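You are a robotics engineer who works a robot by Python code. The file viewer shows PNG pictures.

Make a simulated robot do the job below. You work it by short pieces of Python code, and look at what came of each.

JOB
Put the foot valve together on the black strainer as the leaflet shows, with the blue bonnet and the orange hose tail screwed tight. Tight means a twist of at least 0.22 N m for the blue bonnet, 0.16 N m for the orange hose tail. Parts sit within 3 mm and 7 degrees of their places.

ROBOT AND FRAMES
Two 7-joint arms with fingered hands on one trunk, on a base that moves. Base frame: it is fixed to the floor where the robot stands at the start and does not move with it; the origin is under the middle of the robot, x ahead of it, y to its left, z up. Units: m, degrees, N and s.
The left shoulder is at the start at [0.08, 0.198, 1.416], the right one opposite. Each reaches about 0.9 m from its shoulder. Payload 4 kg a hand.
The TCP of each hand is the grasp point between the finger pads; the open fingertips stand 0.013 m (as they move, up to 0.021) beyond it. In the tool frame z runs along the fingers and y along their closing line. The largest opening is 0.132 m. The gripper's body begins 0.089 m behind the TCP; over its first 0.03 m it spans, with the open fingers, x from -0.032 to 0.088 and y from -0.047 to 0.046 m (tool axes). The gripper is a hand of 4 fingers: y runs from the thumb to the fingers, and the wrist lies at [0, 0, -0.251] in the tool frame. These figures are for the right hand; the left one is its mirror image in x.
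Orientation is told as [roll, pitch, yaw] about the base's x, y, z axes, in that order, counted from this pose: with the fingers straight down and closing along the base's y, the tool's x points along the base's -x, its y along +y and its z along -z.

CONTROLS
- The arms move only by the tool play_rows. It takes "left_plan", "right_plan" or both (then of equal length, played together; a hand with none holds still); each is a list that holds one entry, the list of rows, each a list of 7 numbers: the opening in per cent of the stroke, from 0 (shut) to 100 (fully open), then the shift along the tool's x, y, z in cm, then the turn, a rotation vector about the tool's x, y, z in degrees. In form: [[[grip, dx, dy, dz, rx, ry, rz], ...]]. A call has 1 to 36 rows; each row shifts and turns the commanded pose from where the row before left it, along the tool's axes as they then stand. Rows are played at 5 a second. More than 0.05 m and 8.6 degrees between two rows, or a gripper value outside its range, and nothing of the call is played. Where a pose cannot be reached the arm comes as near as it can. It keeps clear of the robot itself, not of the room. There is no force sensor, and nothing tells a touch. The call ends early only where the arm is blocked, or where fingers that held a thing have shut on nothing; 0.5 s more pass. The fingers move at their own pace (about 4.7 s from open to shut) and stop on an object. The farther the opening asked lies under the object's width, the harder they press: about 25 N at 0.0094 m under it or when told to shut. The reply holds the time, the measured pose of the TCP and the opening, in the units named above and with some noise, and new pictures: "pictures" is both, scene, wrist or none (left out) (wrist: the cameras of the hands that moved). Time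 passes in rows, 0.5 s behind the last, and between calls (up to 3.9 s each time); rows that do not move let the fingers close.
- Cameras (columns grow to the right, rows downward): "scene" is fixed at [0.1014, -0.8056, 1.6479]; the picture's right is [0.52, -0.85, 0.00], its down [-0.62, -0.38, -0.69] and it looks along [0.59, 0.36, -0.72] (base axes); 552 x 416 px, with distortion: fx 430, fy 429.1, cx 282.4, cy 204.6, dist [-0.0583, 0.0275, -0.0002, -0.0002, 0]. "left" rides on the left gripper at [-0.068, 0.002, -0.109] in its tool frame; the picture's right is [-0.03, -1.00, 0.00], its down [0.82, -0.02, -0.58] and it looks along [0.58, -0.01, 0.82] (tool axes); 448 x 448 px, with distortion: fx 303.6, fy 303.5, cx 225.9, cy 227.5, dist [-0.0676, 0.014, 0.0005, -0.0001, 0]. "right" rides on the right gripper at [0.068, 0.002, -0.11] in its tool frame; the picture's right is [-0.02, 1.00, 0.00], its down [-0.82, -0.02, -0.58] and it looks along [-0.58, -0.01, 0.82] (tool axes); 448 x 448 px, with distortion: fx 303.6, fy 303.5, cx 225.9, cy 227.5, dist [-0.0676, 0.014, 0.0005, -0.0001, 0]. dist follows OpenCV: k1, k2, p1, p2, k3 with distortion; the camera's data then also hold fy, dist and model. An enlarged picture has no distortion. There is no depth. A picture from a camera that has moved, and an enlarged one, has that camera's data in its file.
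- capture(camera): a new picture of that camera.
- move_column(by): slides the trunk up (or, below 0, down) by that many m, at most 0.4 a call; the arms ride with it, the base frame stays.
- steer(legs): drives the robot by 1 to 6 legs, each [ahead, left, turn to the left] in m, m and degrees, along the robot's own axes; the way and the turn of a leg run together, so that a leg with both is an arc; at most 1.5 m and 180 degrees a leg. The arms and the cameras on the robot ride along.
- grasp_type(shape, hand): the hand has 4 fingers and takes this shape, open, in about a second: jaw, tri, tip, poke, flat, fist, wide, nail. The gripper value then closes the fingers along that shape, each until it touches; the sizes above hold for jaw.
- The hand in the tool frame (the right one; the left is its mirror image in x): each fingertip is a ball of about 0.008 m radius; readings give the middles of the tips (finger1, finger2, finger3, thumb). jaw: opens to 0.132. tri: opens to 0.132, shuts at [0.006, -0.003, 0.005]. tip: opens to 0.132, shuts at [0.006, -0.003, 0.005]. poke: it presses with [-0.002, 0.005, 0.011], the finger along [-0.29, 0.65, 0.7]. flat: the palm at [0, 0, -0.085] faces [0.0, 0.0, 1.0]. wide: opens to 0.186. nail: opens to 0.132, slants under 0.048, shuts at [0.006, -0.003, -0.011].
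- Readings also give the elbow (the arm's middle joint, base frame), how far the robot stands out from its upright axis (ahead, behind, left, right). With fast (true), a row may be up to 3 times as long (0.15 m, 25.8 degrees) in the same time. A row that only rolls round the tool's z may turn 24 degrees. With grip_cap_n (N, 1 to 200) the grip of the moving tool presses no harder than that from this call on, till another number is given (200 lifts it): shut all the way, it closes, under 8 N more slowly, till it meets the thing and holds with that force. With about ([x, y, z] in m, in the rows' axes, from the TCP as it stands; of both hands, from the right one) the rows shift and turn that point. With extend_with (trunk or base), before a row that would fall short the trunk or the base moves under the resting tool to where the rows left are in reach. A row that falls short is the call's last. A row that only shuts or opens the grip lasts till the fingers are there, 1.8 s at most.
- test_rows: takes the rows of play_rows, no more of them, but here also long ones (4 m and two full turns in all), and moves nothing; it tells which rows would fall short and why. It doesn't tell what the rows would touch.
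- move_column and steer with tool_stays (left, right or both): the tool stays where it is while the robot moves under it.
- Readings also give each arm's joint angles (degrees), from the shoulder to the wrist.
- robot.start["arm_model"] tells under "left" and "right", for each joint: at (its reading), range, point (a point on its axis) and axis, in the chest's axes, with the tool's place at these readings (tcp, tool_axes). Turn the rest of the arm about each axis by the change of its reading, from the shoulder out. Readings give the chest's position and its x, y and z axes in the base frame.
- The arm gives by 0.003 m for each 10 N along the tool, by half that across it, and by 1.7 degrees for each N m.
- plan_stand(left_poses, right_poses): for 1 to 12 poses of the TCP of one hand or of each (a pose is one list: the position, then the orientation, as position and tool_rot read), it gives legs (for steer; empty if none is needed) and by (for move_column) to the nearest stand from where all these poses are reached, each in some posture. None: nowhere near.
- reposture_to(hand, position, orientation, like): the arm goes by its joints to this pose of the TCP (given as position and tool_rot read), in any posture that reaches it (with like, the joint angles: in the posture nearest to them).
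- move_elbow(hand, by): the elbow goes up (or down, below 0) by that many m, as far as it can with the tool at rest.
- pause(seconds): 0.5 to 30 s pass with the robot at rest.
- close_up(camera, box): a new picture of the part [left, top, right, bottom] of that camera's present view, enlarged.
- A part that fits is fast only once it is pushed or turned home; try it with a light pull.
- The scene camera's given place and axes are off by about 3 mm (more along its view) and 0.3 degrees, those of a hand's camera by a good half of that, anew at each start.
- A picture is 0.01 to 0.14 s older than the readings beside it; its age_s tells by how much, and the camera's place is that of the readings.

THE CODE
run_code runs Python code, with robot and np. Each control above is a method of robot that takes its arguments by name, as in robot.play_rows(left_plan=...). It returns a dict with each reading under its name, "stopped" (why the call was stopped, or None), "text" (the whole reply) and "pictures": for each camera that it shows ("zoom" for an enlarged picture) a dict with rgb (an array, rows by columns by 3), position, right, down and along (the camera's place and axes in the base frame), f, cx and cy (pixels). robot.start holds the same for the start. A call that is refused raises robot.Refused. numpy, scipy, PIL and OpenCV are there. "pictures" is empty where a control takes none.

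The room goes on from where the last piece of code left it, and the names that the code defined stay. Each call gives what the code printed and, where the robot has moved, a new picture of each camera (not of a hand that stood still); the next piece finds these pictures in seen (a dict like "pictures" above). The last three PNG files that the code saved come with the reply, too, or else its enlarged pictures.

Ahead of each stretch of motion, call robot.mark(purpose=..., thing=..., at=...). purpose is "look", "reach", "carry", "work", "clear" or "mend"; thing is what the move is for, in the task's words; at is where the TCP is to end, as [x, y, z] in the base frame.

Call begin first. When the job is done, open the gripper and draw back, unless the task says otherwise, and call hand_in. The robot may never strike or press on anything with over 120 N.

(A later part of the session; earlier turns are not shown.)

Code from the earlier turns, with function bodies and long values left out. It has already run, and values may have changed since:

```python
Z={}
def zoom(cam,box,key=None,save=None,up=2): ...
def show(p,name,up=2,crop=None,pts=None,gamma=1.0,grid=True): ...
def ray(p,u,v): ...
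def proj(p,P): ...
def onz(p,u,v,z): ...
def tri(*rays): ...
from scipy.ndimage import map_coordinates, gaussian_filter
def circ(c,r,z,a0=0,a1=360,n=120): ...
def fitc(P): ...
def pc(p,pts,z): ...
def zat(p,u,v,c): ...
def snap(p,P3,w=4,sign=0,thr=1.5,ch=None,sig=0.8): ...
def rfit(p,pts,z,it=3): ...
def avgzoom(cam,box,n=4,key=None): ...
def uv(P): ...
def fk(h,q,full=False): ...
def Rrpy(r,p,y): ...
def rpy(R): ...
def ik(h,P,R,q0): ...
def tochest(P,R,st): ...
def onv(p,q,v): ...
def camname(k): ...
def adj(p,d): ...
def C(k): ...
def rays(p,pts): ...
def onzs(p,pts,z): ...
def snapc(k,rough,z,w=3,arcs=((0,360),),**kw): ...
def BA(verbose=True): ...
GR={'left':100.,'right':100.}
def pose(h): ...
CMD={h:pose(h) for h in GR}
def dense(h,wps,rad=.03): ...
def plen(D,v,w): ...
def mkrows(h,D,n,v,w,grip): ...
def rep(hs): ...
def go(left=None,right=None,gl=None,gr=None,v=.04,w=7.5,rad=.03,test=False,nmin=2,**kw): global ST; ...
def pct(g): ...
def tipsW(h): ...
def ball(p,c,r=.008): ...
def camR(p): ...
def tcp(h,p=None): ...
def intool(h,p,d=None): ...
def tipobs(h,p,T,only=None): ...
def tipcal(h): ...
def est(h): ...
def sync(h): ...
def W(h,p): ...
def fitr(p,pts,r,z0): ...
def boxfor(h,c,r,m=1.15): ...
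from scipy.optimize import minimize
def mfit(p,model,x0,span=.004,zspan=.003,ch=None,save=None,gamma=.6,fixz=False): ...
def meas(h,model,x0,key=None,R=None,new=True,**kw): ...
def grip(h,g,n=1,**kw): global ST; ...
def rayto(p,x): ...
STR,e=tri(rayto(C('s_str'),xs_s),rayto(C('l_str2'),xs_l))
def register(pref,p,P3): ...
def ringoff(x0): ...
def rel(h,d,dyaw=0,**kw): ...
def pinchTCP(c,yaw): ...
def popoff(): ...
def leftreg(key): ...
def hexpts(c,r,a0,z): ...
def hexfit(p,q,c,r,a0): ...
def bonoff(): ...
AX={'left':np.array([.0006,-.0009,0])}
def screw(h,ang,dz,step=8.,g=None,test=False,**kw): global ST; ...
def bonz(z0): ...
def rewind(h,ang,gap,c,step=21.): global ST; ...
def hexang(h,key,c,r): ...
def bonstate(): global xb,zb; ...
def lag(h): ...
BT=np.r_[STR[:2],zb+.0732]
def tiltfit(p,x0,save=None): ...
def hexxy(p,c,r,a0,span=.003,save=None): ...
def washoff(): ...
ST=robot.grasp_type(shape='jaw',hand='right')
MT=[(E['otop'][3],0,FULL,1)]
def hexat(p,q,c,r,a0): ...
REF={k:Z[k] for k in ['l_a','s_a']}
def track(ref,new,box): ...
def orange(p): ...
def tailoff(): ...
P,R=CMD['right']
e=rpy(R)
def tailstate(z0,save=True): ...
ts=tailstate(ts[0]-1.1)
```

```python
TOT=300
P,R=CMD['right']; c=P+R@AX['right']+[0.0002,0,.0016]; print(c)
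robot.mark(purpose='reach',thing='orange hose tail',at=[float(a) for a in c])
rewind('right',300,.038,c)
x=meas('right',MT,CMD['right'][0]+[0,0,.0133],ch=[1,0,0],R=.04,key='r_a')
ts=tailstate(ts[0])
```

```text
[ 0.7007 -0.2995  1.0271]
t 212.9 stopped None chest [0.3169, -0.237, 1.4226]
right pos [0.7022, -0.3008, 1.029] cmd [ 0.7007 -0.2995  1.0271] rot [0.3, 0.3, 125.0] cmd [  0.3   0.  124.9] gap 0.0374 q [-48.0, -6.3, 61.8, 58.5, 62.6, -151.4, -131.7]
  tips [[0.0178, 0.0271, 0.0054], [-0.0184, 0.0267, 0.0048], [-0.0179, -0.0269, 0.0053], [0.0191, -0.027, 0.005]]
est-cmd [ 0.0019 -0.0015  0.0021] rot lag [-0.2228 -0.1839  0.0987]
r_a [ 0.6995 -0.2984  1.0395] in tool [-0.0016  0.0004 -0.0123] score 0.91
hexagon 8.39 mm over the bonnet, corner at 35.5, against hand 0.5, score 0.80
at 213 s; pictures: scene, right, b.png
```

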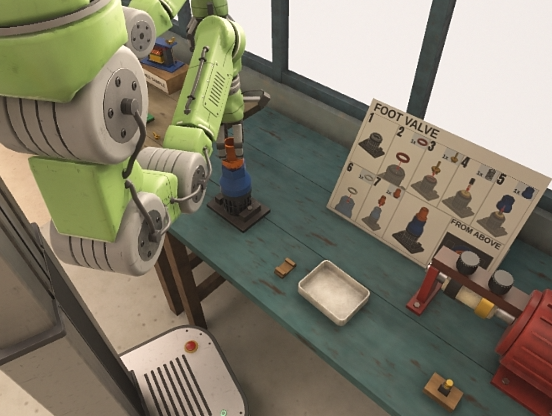

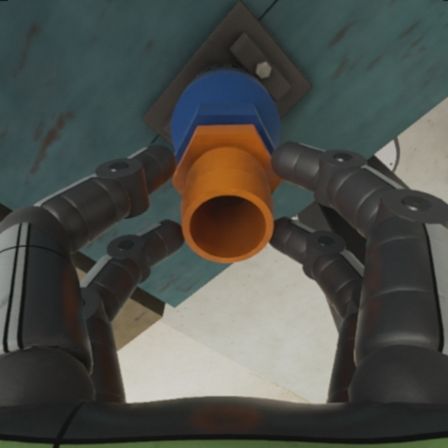

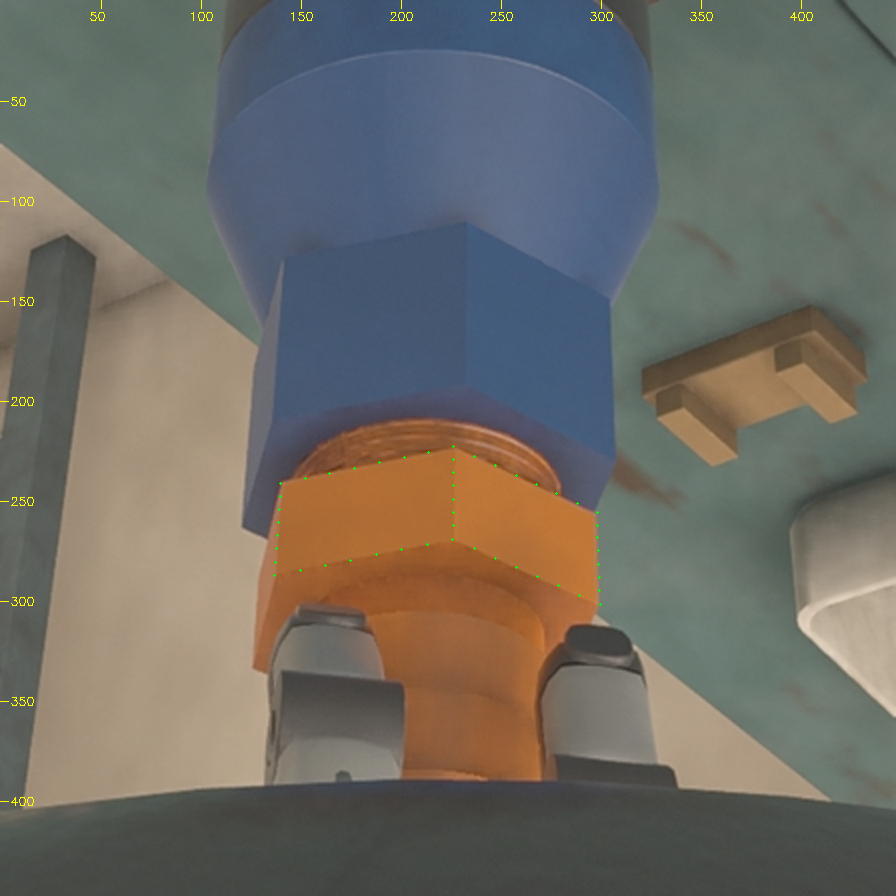

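```python
P,R=CMD['right']; t=R.T@(x-P); sync('right'); print(CMD['right'][0], rpy(CMD['right'][1]), 'tail top', CMD['right'][0]+CMD['right'][1]@t)
def regrip(t,cap=10):
    global ST
    d=t-np.array([-.001,-.0002,-.0138]); P,R=CMD['right']
    ST=robot.play_rows(right_plan=[[[GR['right']-3.,*map(float,d*100),0,0,0],[0.,0,0,0,0,0,0]]],grip_cap_n=cap); GR['right']=0.; CMD['right']=(P+R@d,R); rep(['right'])
    print('est-cmd',est('right')[0]-CMD['right'][0])
robot.mark(purpose='work',thing='orange hose tail',at=[0.7015,-0.3005,1.026])
regrip(t)
```

```text
[ 0.7026 -0.301   1.0292] [  0.2271   0.3161 124.9803] tail top [ 0.7013 -0.2999  1.0415]
t 214.6 stopped None chest [0.317, -0.2369, 1.4226]
right pos [0.7005, -0.2996, 1.0269] cmd [ 0.7017 -0.3009  1.0277] rot [0.2, 0.3, 124.8] cmd [  0.2   0.3 125. ] gap 0.0202 q [-48.1, -6.8, 61.4, 59.3, 62.2, -150.8, -132.0]
  tips [[0.0178, 0.0158, 0.0054], [-0.0176, 0.0157, 0.0047], [-0.0186, -0.0165, 0.0052], [0.0193, -0.0172, 0.0055]]
est-cmd [-0.0008  0.0009 -0.0016]
at 215 s; pictures: scene, right
```

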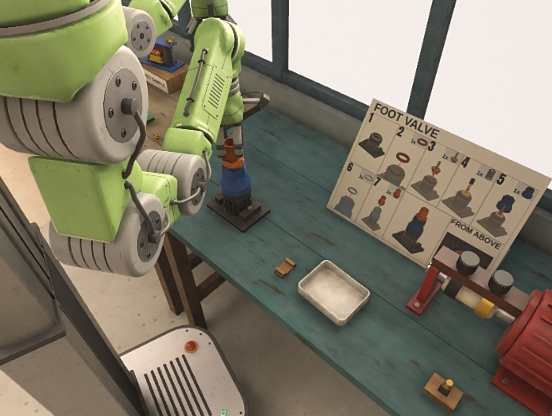

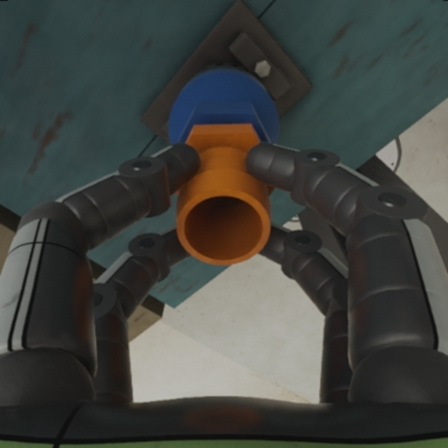

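```python
x=meas('right',MT,CMD['right'][0]+[0,0,.0138],ch=[1,0,0],R=.04,key='r_a')
for i in range(3):
    ST=robot.capture(camera='right'); print(est('right')[0], est('right')[0]-CMD['right'][0], lag('right'), ST['right_finger_gap'])
```

```text
r_a [ 0.7025 -0.2998  1.0427] in tool [-0.0004 -0.0012 -0.0149] score 0.91
Traceback (most recent call last):
  File "code107", line 3, in <module>
    ST=robot.capture(camera='right'); print(est('right')[0], est('right')[0]-CMD['right'][0], lag('right'), ST['right_finger_gap'])
                                            ~~~^^^^^^^^^
  File "code22", line 29, in est
    P1,R1=pose(h); P2,R2=tcp(h); return (P1+P2)/2,Rot.from_matrix([R1,R2]).mean().as_matrix()
          ~~~~^^^
  File "code17", line 5, in pose
    def pose(h): return np.array(ST[h+'_position']),Rrpy(*ST[h+'_tool_rot'])
                                 ~~^^^^^^^^^^^^^^^
KeyError: 'right_position'
at 215 s; pictures: 475_zoom.png
```

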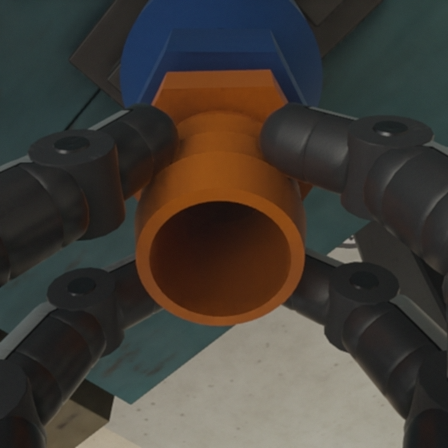

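```python
CMD['right']=(np.array([0.7007,-0.2999,1.0261]),CMD['right'][1]); AX['right']=np.array([-.0004,-.0009,0])
screw('right',300,.0019,step=8.58); TOT+=300
ts=tailstate(ts[0]-1.85)
x=meas('right',MT,CMD['right'][0]+[0,0,.0145],ch=[1,0,0],R=.04,key='r_a')
```

```text
t 222.3 stopped None chest [0.3173, -0.2378, 1.4176]
right pos [0.7017, -0.3003, 1.0247] cmd [ 0.7017 -0.2999  1.0242] rot [0.0, 0.2, -175.4] cmd [   0.2    0.3 -175. ] gap 0.0194 q [-48.0, -16.2, 96.4, 19.0, 42.4, -122.8, 148.3]
  tips [[0.0184, 0.0164, 0.0041], [-0.0184, 0.0152, 0.0042], [-0.0176, -0.0162, 0.0037], [0.0186, -0.0161, 0.0038]]
est-cmd [-0.0007 -0.0001 -0.0001] rot lag [ 0.2166  0.1941 -0.378 ]
hexagon 6.51 mm over the bonnet, corner at 36.5, against hand 1.9, score 0.87
r_a [ 0.7009 -0.2989  1.0395] in tool [-0.0006 -0.001  -0.0153] score 0.92
at 222 s; pictures: scene, right, b.png
```

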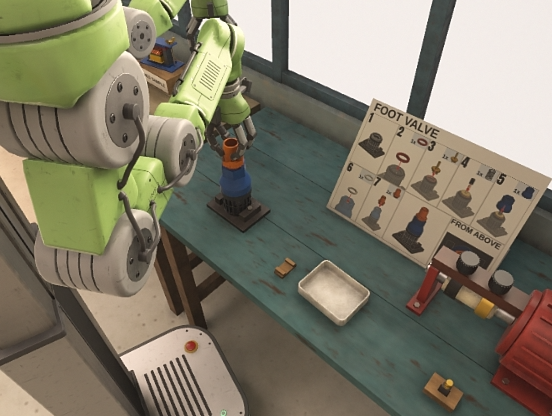

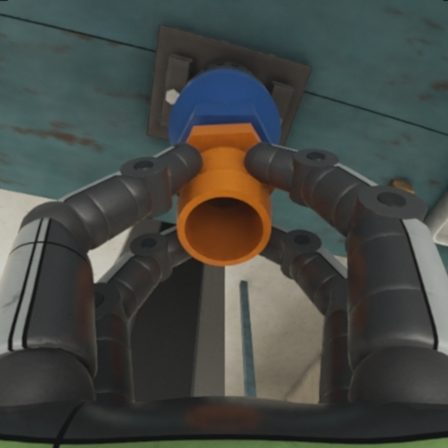

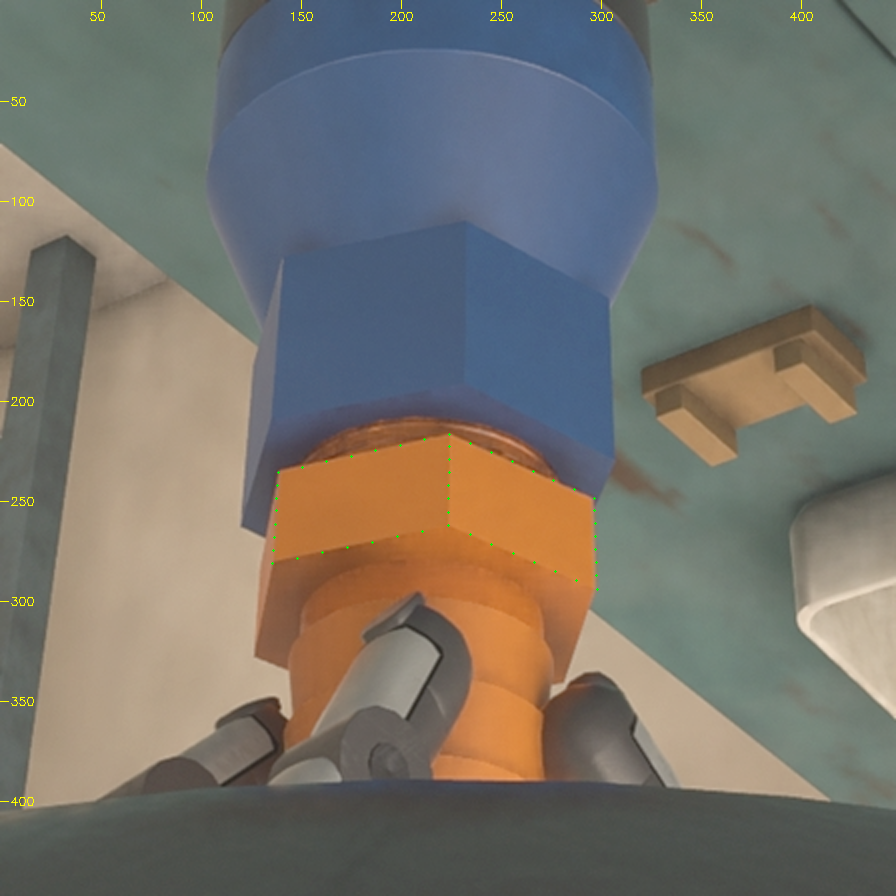

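```python
P,R=CMD['right']; c=P+R@AX['right']+[0.0,0,.0006]; print(c)
robot.mark(purpose='reach',thing='orange hose tail',at=[float(a) for a in c])
rewind('right',300,.038,c)
x=meas('right',MT,CMD['right'][0]+[0,0,.0138],ch=[1,0,0],R=.04,key='r_a')
```

```text
[ 0.7012 -0.2991  1.0248]
t 227.7 stopped None chest [0.3178, -0.2379, 1.4189]
right pos [0.7014, -0.2992, 1.0231] cmd [ 0.7012 -0.2991  1.0248] rot [0.2, 0.2, 124.9] cmd [ -0.2   0.4 125. ] gap 0.0402 q [-48.1, -6.1, 60.1, 60.3, 63.2, -151.8, -131.1]
  tips [[0.0177, 0.0264, 0.0051], [-0.0185, 0.027, 0.0044], [-0.0176, -0.0268, 0.0048], [0.0183, -0.0271, 0.0048]]
est-cmd [-0.     -0.0005 -0.0022] rot lag [ 0.0553  0.3085 -0.1123]
r_a [ 0.7014 -0.299   1.0415] in tool [ 0.0002 -0.0002 -0.0167] score 0.91
at 228 s; pictures: scene, right, 485_zoom.png
```

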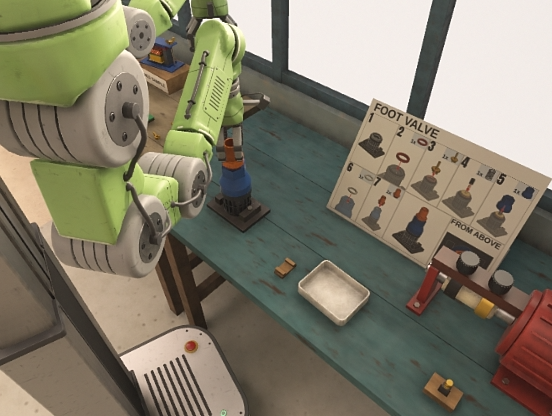

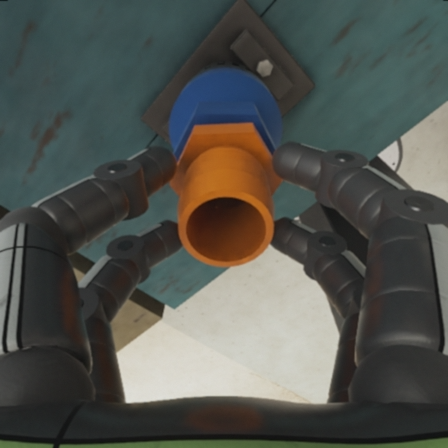

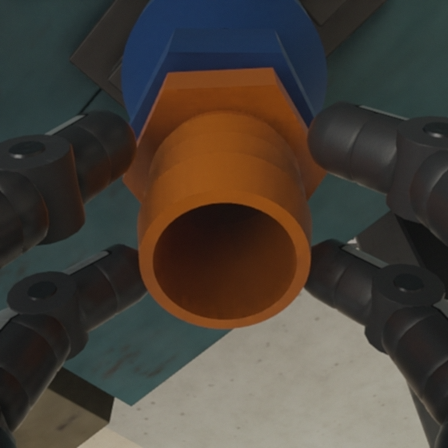

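```python
robot.mark(purpose='work',thing='orange hose tail',at=[0.7012,-0.2998,1.022])
grip('right',0,1,grip_cap_n=10); print(est('right')[0]-CMD['right'][0],lag('right'))
x=meas('right',MT,CMD['right'][0]+[0,0,.016],ch=[1,0,0],R=.04,key='r_a')
P,R=CMD['right']; t=R.T@(x-P); AX['right']=np.array([t[0]+.0002,t[1],0])
ts=tailstate(ts[0])
assert np.hypot(*t[:2])<.002
screw('right',300,.0018,step=8.58); TOT+=300
ts=tailstate(ts[0]-1.85)
```

```text
t 229.4 stopped None chest [0.3174, -0.238, 1.4189]
right pos [0.701, -0.2994, 1.023] cmd [ 0.7012 -0.2991  1.0248] rot [0.1, 0.1, 124.7] cmd [ -0.2   0.4 125. ] gap 0.0198 q [-48.1, -6.1, 60.2, 60.2, 63.2, -151.8, -130.9]
  tips [[0.0178, 0.0179, 0.0056], [-0.0177, 0.0149, 0.0044], [-0.018, -0.0165, 0.0052], [0.019, -0.0182, 0.0051]]
[ 0.0003 -0.0006 -0.002 ] -0.3195926320328686
r_a [ 0.7018 -0.2988  1.0415] in tool [ 0.0003 -0.0007 -0.0167] score 0.91
hexagon 6.47 mm over the bonnet, corner at 36.3, against hand 1.6, score 0.90
t 237.2 stopped None chest [0.3157, -0.2376, 1.4147]
right pos [0.7, -0.3006, 1.0205] cmd [ 0.7016 -0.2998  1.023 ] rot [-0.5, 0.2, -175.2] cmd [  -0.2    0.4 -175. ] gap 0.0216 q [-47.8, -16.5, 96.4, 19.2, 42.5, -122.3, 147.7]
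  tips [[0.0184, 0.0176, 0.0038], [-0.0177, 0.015, 0.0031], [-0.0177, -0.0147, 0.0044], [0.018, -0.0166, 0.0039]]
est-cmd [-0.0011 -0.0003 -0.0033] rot lag [ 0.3223  0.1392 -0.2697]
hexagon 4.44 mm over the bonnet, corner at 37.8, against hand 3.1, score 0.89
at 237 s; pictures: scene, right, b.png
```

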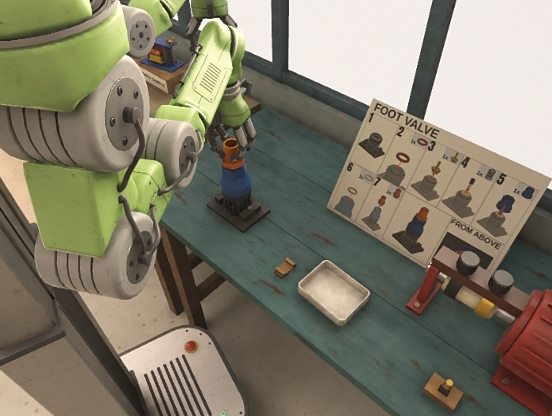

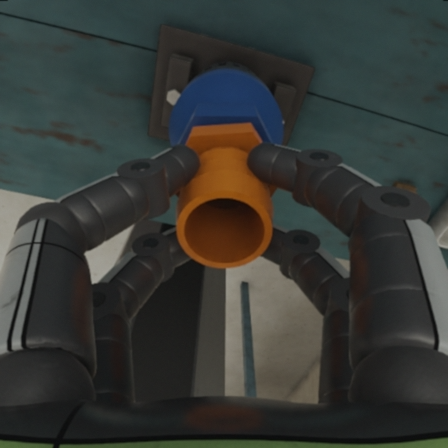

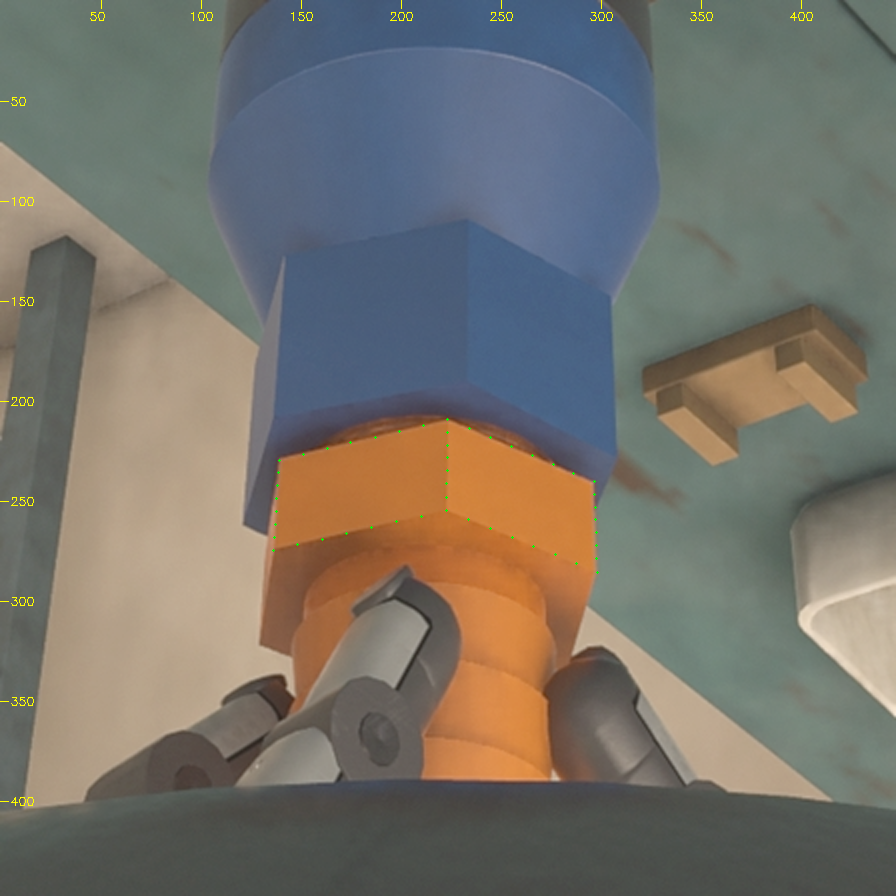

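```python
P,R=CMD['right']; P=P+[-.0004,-.0003,-.0027]; CMD['right']=(P,R)
c=np.array([0.7012,-0.3001,P[2]+.001]); print(P,c)
robot.mark(purpose='reach',thing='orange hose tail',at=[float(a) for a in c])
rewind('right',300,.038,c)
x=meas('right',MT,CMD['right'][0]+[0,0,.016],ch=[1,0,0],R=.04,key='r_a')
```

```text
[ 0.7012 -0.3001  1.0203] [ 0.7012 -0.3001  1.0213]
t 242.7 stopped None chest [0.3178, -0.2375, 1.4163]
right pos [0.7029, -0.3008, 1.0205] cmd [ 0.7012 -0.3001  1.0213] rot [-0.2, -0.3, 125.0] cmd [ -0.4   0.  125. ] gap 0.0379 q [-47.7, -6.3, 60.8, 59.8, 63.0, -151.0, -132.1]
  tips [[0.0184, 0.027, 0.0051], [-0.0181, 0.0269, 0.0056], [-0.0178, -0.0274, 0.0065], [0.0195, -0.027, 0.0049]]
est-cmd [ 0.0018 -0.0001 -0.001 ] rot lag [0.1822 0.2208 0.0408]
r_a [ 0.7001 -0.2992  1.0375] in tool [-0.0013  0.0003 -0.0162] score 0.92
at 243 s; pictures: scene, right, 500_zoom.png
```

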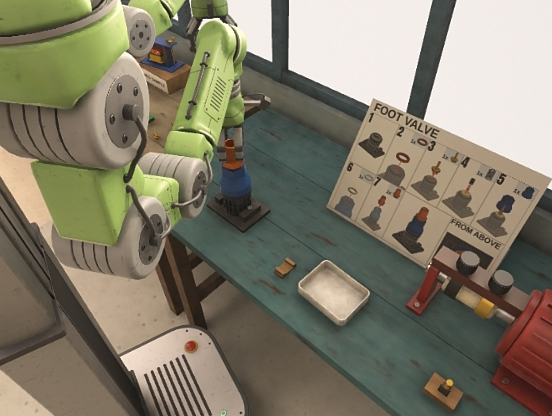

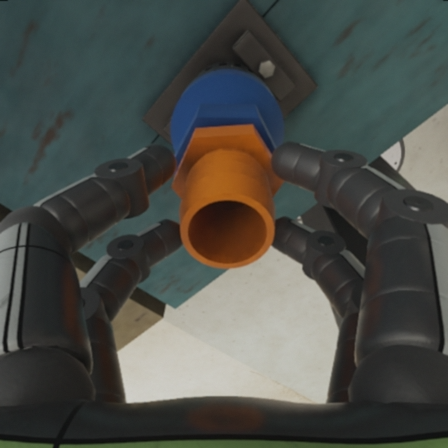

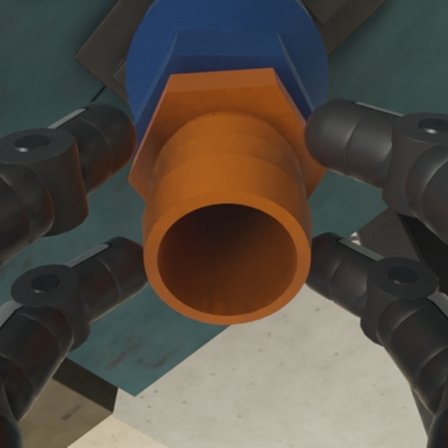

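```python
robot.mark(purpose='work',thing='orange hose tail',at=[0.7012,-0.3001,1.019])
grip('right',0,1,grip_cap_n=10); print(est('right')[0]-CMD['right'][0],lag('right'))
x=meas('right',MT,CMD['right'][0]+[0,0,.016],ch=[1,0,0],R=.04,key='r_a')
P,R=CMD['right']; t=R.T@(x-P); AX['right']=np.array([t[0]*.6,t[1]*.6,0])
ts=tailstate(ts[0]); assert np.hypot(*t[:2])<.002
for a in (140,60,100):
    s0=ts[2]; screw('right',a,a/360*.0022,step=8.58); TOT+=a
    ts=tailstate(ts[0]-a/360*2.2); print('total',TOT,'lag',lag('right'),'slip',ts[2]-s0)
    if lag('right')>.5 or abs(ts[2]-s0)>2.5 or ST['stopped']: break
```

```text
t 244.1 stopped None chest [0.3177, -0.2376, 1.4162]
right pos [0.7008, -0.3, 1.0203] cmd [ 0.7012 -0.3001  1.0213] rot [-0.2, -0.3, 124.9] cmd [ -0.4   0.  125. ] gap 0.0176 q [-47.7, -6.5, 60.6, 60.0, 62.9, -150.9, -132.2]
  tips [[0.018, 0.0167, 0.0046], [-0.0182, 0.0167, 0.0048], [-0.0172, -0.0168, 0.0051], [0.0186, -0.0161, 0.0048]]
[ 0.0002  0.0002 -0.0013] -0.07881951863479358
r_a [ 0.7009 -0.2988  1.0387] in tool [-0.0012 -0.0007 -0.0174] score 0.91
hexagon 4.53 mm over the bonnet, corner at 37.6, against hand 2.7, score 0.92
t 248.0 stopped None chest [0.3177, -0.2384, 1.415]
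right pos [0.7026, -0.2992, 1.0183] cmd [ 0.7005 -0.2987  1.0204] rot [-0.4, 0.5, -15.2] cmd [ -0.4   0.  -15. ] gap 0.0178 q [-48.2, -14.3, 86.2, 31.5, 47.4, -130.9, -6.7]
  tips [[0.0183, 0.0149, 0.0048], [-0.0184, 0.0164, 0.0049], [-0.0172, -0.0168, 0.0051], [0.0186, -0.0161, 0.0048]]
est-cmd [ 0.0005 -0.0004 -0.0018] rot lag [ 0.0801  0.4551 -0.2021]
hexagon 3.79 mm over the bonnet, corner at 19.1, against hand 4.3, score 0.83
total 1040 lag -0.20212996284994053 slip 1.6187025118610663
t 250.1 stopped None chest [0.3162, -0.2377, 1.4107]
right pos [0.7027, -0.2987, 1.0179] cmd [ 0.7013 -0.2985  1.0201] rot [-0.7, -0.1, -74.5] cmd [ -0.4   0.  -75. ] gap 0.0184 q [-48.1, -14.5, 92.7, 22.7, 44.9, -126.8, 49.9]
  tips [[0.0181, 0.013, 0.0052], [-0.0176, 0.0176, 0.0047], [-0.0172, -0.0168, 0.0051], [0.018, -0.015, 0.004]]
est-cmd [ 0.0006 -0.0001 -0.0025] rot lag [-0.1943  0.3582  0.5442]
hexagon 3.15 mm over the bonnet, corner at 34.2, against hand 18.7, score 0.91
total 1100 lag 0.5441749026880508 slip 14.35876997542659
at 250 s; pictures: scene, right, b.png
```

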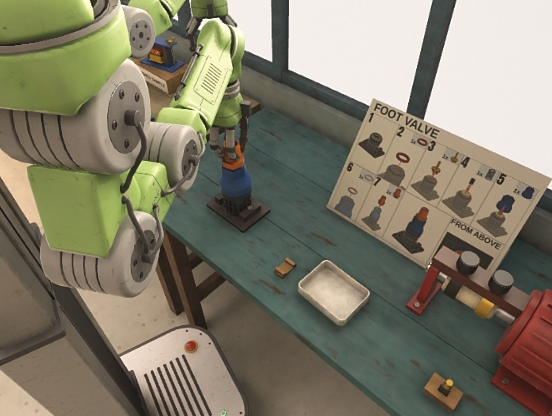

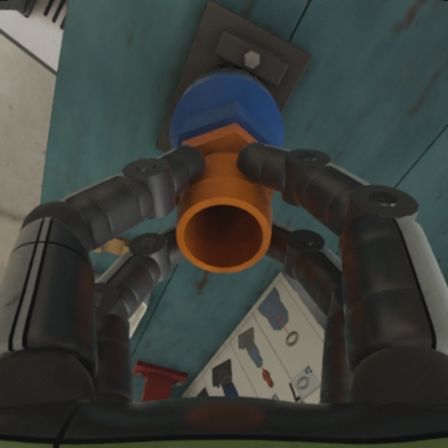

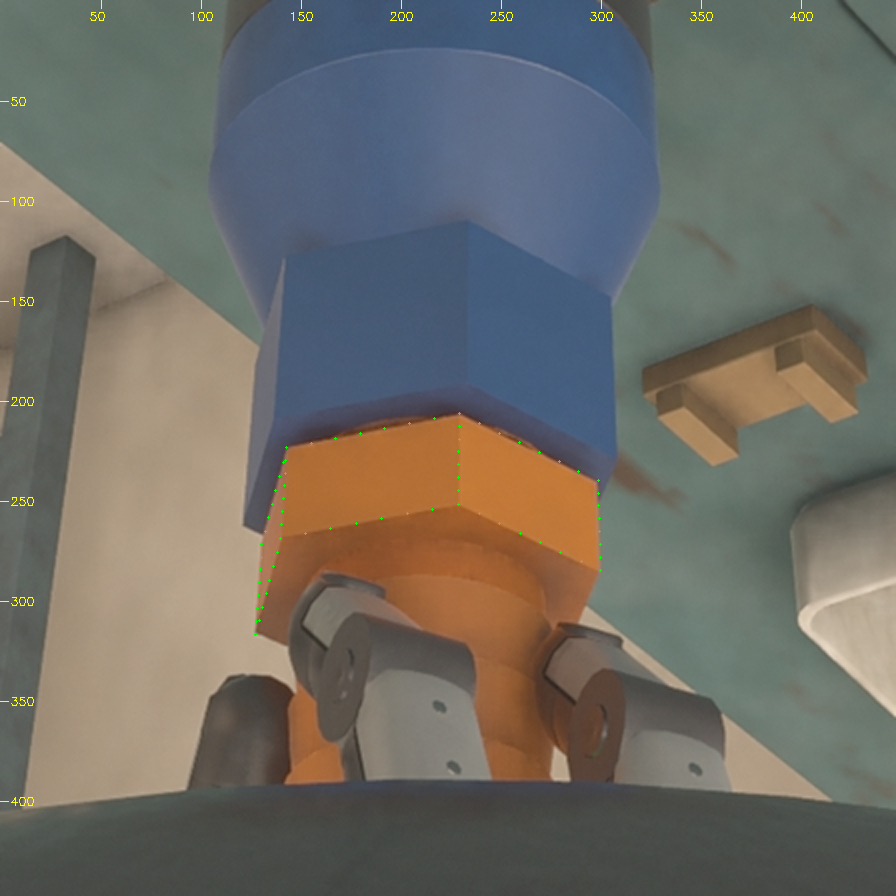

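```python
s0=ts
screw('right',14,0.,step=4.,grip_cap_n=15); TOT+=14
ts=tailstate(ts[0]); print('lag',lag('right'),'corner change',ts[1]-s0[1])
loaded=robot.capture(camera='right')['pictures']['right']
print(bonz(.9036))
```

```text
t 251.5 stopped None chest [0.3172, -0.2359, 1.4063]
right pos [0.7014, -0.2982, 1.0175] cmd [ 0.7015 -0.2985  1.0201] rot [-0.8, 0.0, -88.0] cmd [ -0.4   0.  -89. ] gap 0.0148 q [-48.0, -14.4, 93.9, 21.3, 45.3, -126.8, 63.4]
  tips [[0.0181, 0.0104, 0.0043], [-0.0181, 0.0179, 0.0047], [-0.0179, -0.0179, 0.005], [0.0189, -0.0104, 0.0027]]
est-cmd [-0.0001  0.0019 -0.0021] rot lag [-0.009   0.5066  1.0088]
hexagon 3.37 mm over the bonnet, corner at 34.1, against hand -27.9, score 0.90
lag 1.0088375341019367 corner change -0.08346919336870684
bonnet bottom z 0.9037 gap to shoulder 0.0008 side 0.0000 score 0.97
0.9036822533026311
at 252 s; pictures: scene, right, b.png, c.png
```

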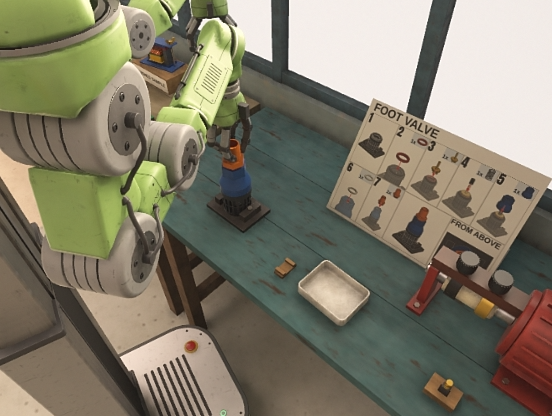

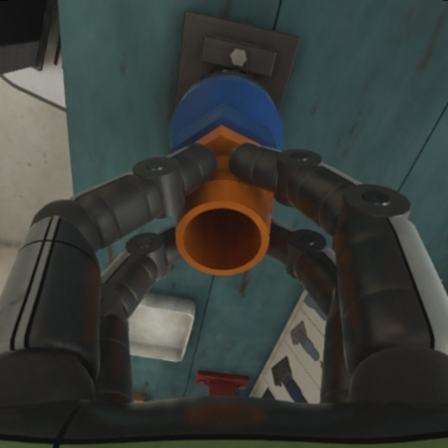

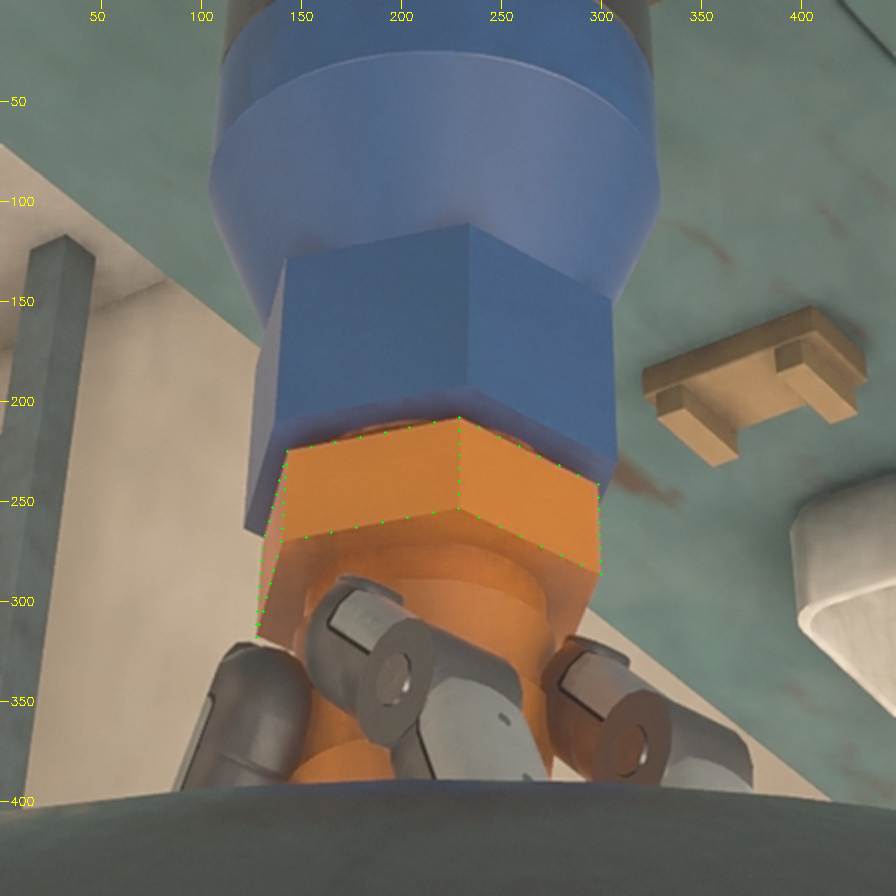

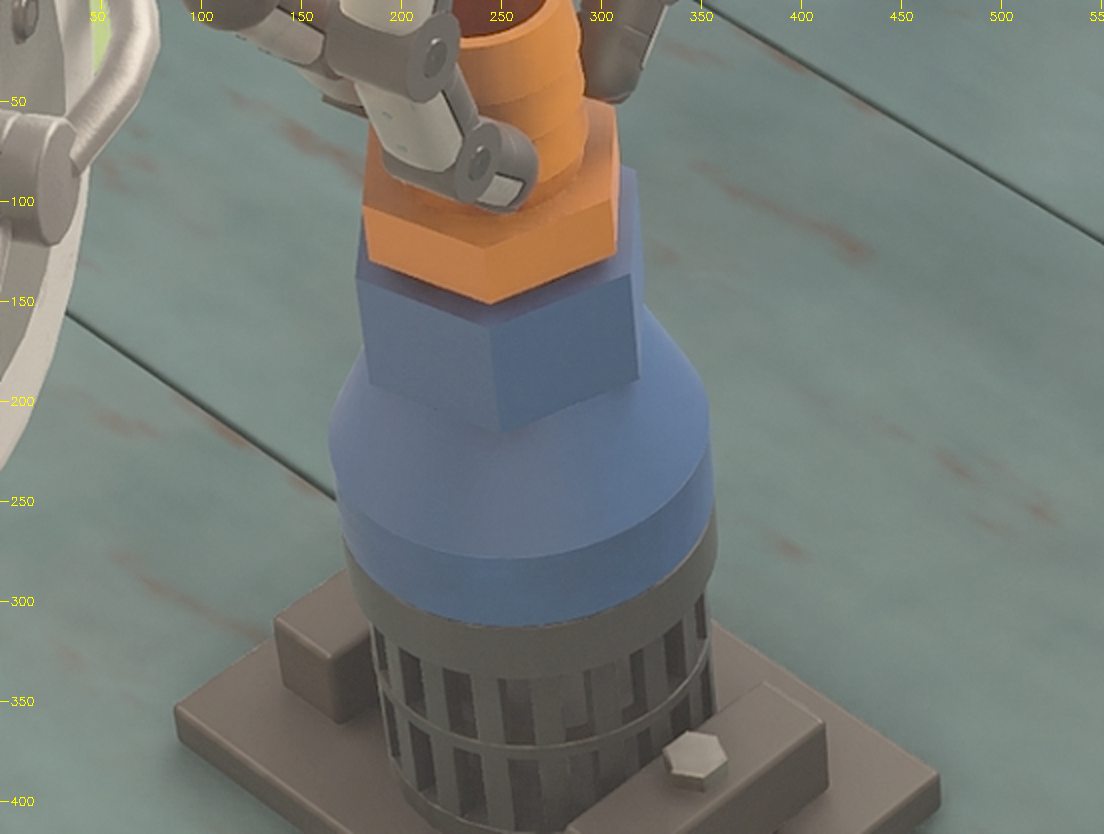

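```python
zoom('scene',[378,198,450,262],'leaf_end'); show(Z['leaf_end'],'a.png',gamma=.8)
P,R=CMD['right']; e=rpy(R); print(P,e)
path=[[P[0],P[1],P[2]+.055,e[2]],[0.60,-0.44,1.10,-75]]
go(right=path,gr=pct(.05),v=.03,rad=.02,test=True)
```

```text
[ 0.7015 -0.2985  1.0201] [ -0.3873   0.0387 -89.0204]
11 right hand would fall short: row 7, 8, 9, 10 (row 7: joint 3, 6 at its end (1 is at the shoulder); short by 0.028 m and 2.0 degrees; no clear posture reaches the last pose from here; it does with the base -0.071 m ahead and -0.071 to the left; it does with the tool turned by [13.0, -8.0, 0.0] degrees about the base axes; with extend_with the robot looks for a place from which the rows are in reach)
right fingertips at the last pose, as now bent (base frame): [[0.605, -0.42, 1.096], [0.622, -0.453, 1.095], [0.587, -0.462, 1.094], [0.585, -0.424, 1.097]]
at 252 s; pictures: scene, a.png
```

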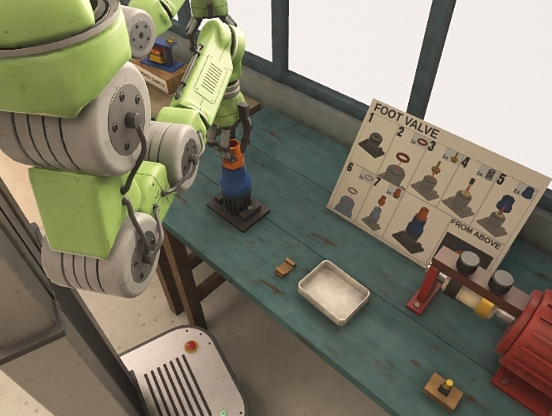

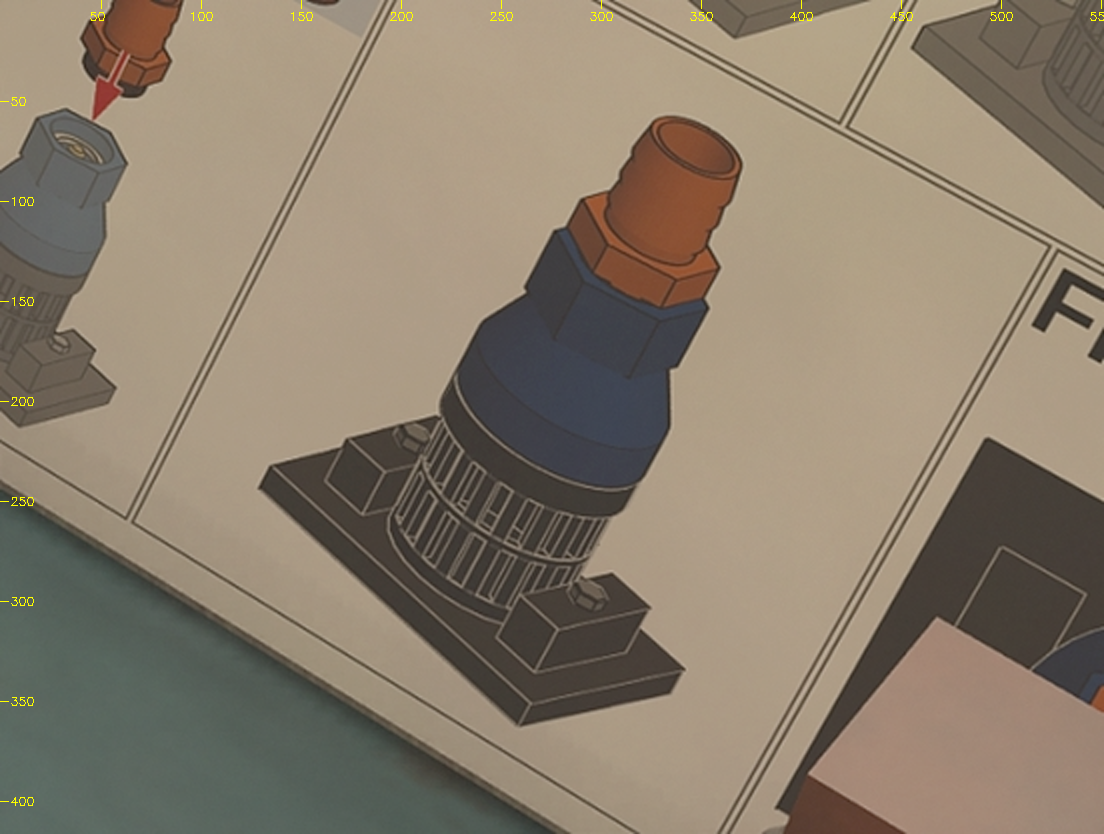

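```python
for end in ([0.64,-0.50,1.09,-89],[0.66,-0.48,1.09,-89],[0.62,-0.48,1.10,15,-8,-89]):
    print(end); go(right=[[P[0],P[1],P[2]+.055,e[2]],end],gr=pct(.05),v=.03,rad=.02,test=True)
```

```text
[0.64, -0.5, 1.09, -89]
12 right hand would fall short: row 8, 9, 10 (row 8: joint 3, 6 at its end (1 is at the shoulder); short by 0.01 m and 0.0 degrees; no clear posture reaches the last pose from here; it does with the base -0.071 m ahead and 0.071 to the left; it does with the tool turned by [11.0, -10.0, 0.0] degrees about the base axes; with extend_with the robot looks for a place from which the rows are in reach)
right fingertips at the last pose, as now bent (base frame): [[0.65, -0.482, 1.086], [0.658, -0.517, 1.085], [0.622, -0.518, 1.084], [0.63, -0.481, 1.087]]
[0.66, -0.48, 1.09, -89]
11 right hand would fall short: row 9, 11 (row 9: joint 3, 6 at its end (1 is at the shoulder); short by 0.027 m and 0.0 degrees; no clear posture reaches the last pose from here; it does with the base -0.071 m ahead and 0.071 to the left; it does with the tool turned by [11.0, -10.0, 0.0] degrees about the base axes; with extend_with the robot looks for a place from which the rows are in reach)
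right fingertips at the last pose, as now bent (base frame): [[0.669, -0.462, 1.086], [0.678, -0.498, 1.085], [0.642, -0.498, 1.084], [0.649, -0.461, 1.087]]
[0.62, -0.48, 1.1, 15, -8, -89]
11 every row is in reach
right fingertips at the last pose, as now bent (base frame): [[0.63, -0.462, 1.096], [0.639, -0.497, 1.102], [0.605, -0.499, 1.092], [0.611, -0.462, 1.092]]
at 252 s; pictures: scene
```

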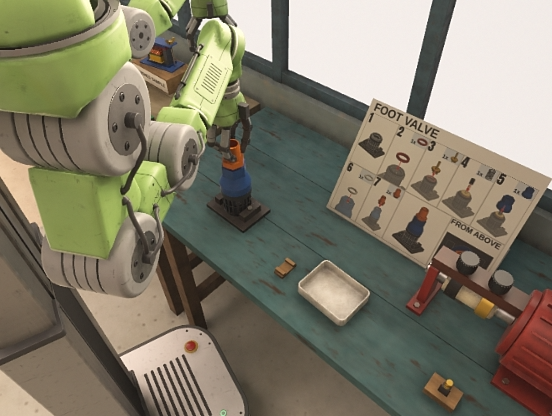

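```python
robot.mark(purpose='clear',thing='orange hose tail',at=[0.62,-0.48,1.10])
grip('right',pct(.055),1); print('lag when free',lag('right'))
assert ST['right_finger_gap']>.04
go(right=[[P[0],P[1],P[2]+.06,e[2]],[0.62,-0.48,1.10,15,-8,-89]],v=.03,rad=.02)
print(bonz(.9036))
try: ts=tailstate(3.3)
except Exception as ex: print(ex)
zoom('scene',[170,125,310,240],'fin'); show(Z['fin'],'a.png',gamma=.8)
```

```text
t 252.7 stopped None chest [0.3171, -0.2373, 1.4059]
right pos [0.701, -0.2976, 1.0214] cmd [ 0.7015 -0.2985  1.0201] rot [-0.6, 0.2, -89.1] cmd [ -0.4   0.  -89. ] gap 0.0561 q [-47.8, -14.4, 94.4, 21.1, 45.5, -127.0, 64.4]
  tips [[0.0186, 0.0364, 0.0048], [-0.018, 0.0357, 0.0052], [-0.0179, -0.0362, 0.0049], [0.0178, -0.0365, 0.0048]]
lag when free -0.06612717463082442
t 255.5 stopped None chest [0.3163, -0.2386, 1.4063]
right pos [0.6195, -0.4808, 1.1013] cmd [ 0.62 -0.48  1.1 ] rot [14.6, -7.8, -89.1] cmd [ 15.  -8. -89.] gap 0.0558 q [-27.9, -52.1, 87.4, 91.7, 50.7, -146.1, 53.0]
  tips [[0.0186, 0.0364, 0.0048], [-0.018, 0.0357, 0.0052], [-0.0179, -0.0362, 0.0049], [0.0179, -0.0352, 0.0046]]
bonnet bottom z 0.9037 gap to shoulder 0.0008 side 0.0000 score 0.97
0.9036825343627454
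hexagon 3.19 mm over the bonnet, corner at 34.2, against hand -26.7, score 0.81
at 256 s; pictures: scene, right, c.png, b.png, a.png
```

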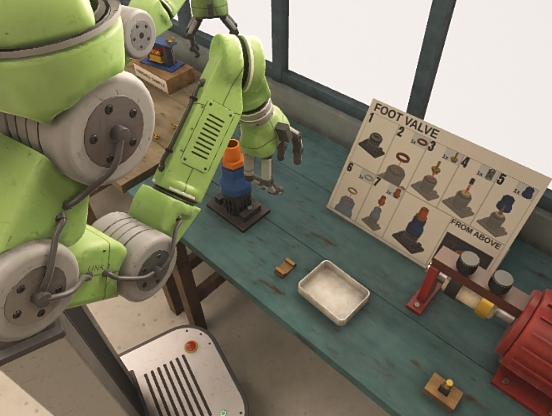

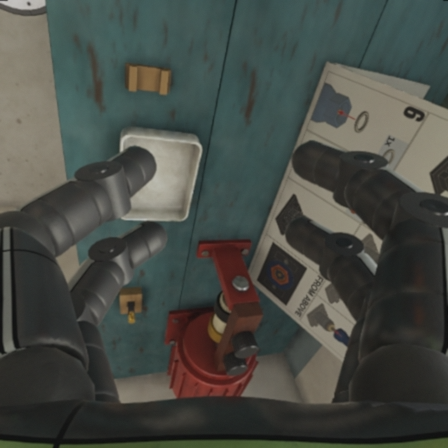

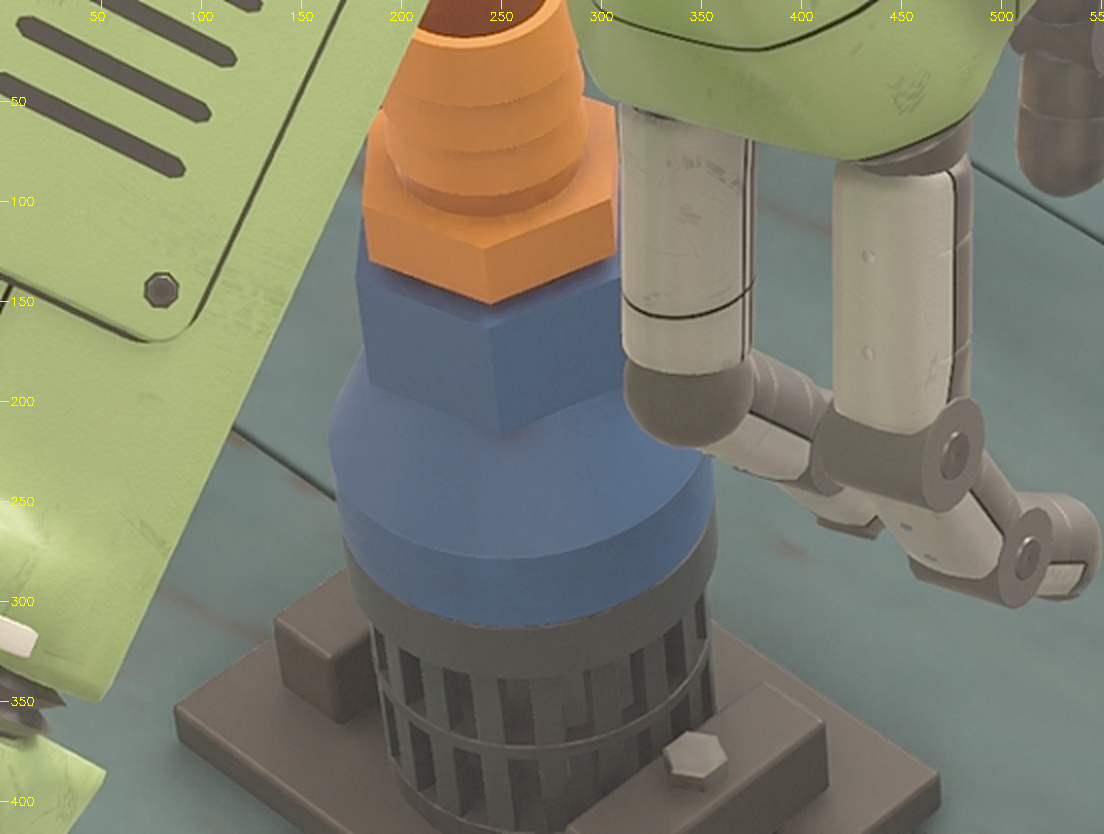

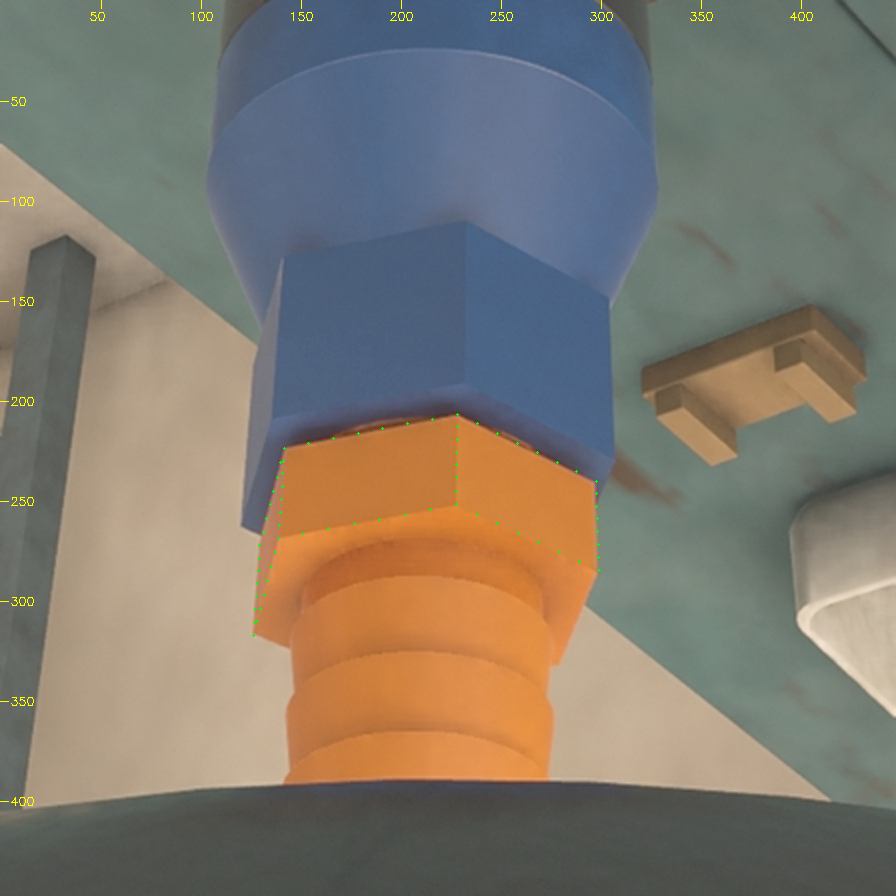

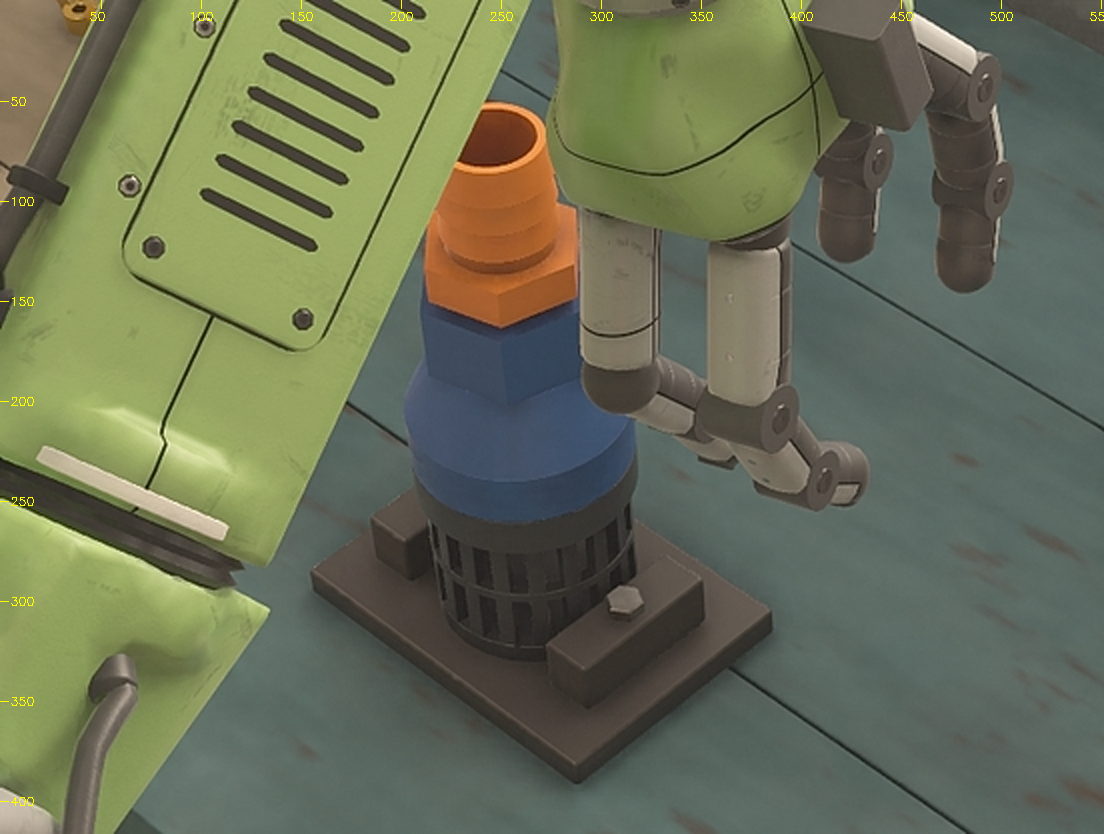

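```python
from PIL import Image
now=robot.capture(camera='scene')['pictures']['scene']['rgb']; st=robot.start['pictures']['scene']['rgb']
Image.fromarray(np.hstack([st,now]).astype(np.uint8)).resize((1656,624)).save('a.png')
zoom('scene',[325,95,552,275],'lf'); show(Z['lf'],'b.png',gamma=.8)
zoom('scene',[405,358,485,416],'sp'); show(Z['sp'],'c.png',gamma=.8)
```

```text
at 256 s; pictures: a.png, b.png, c.png
```

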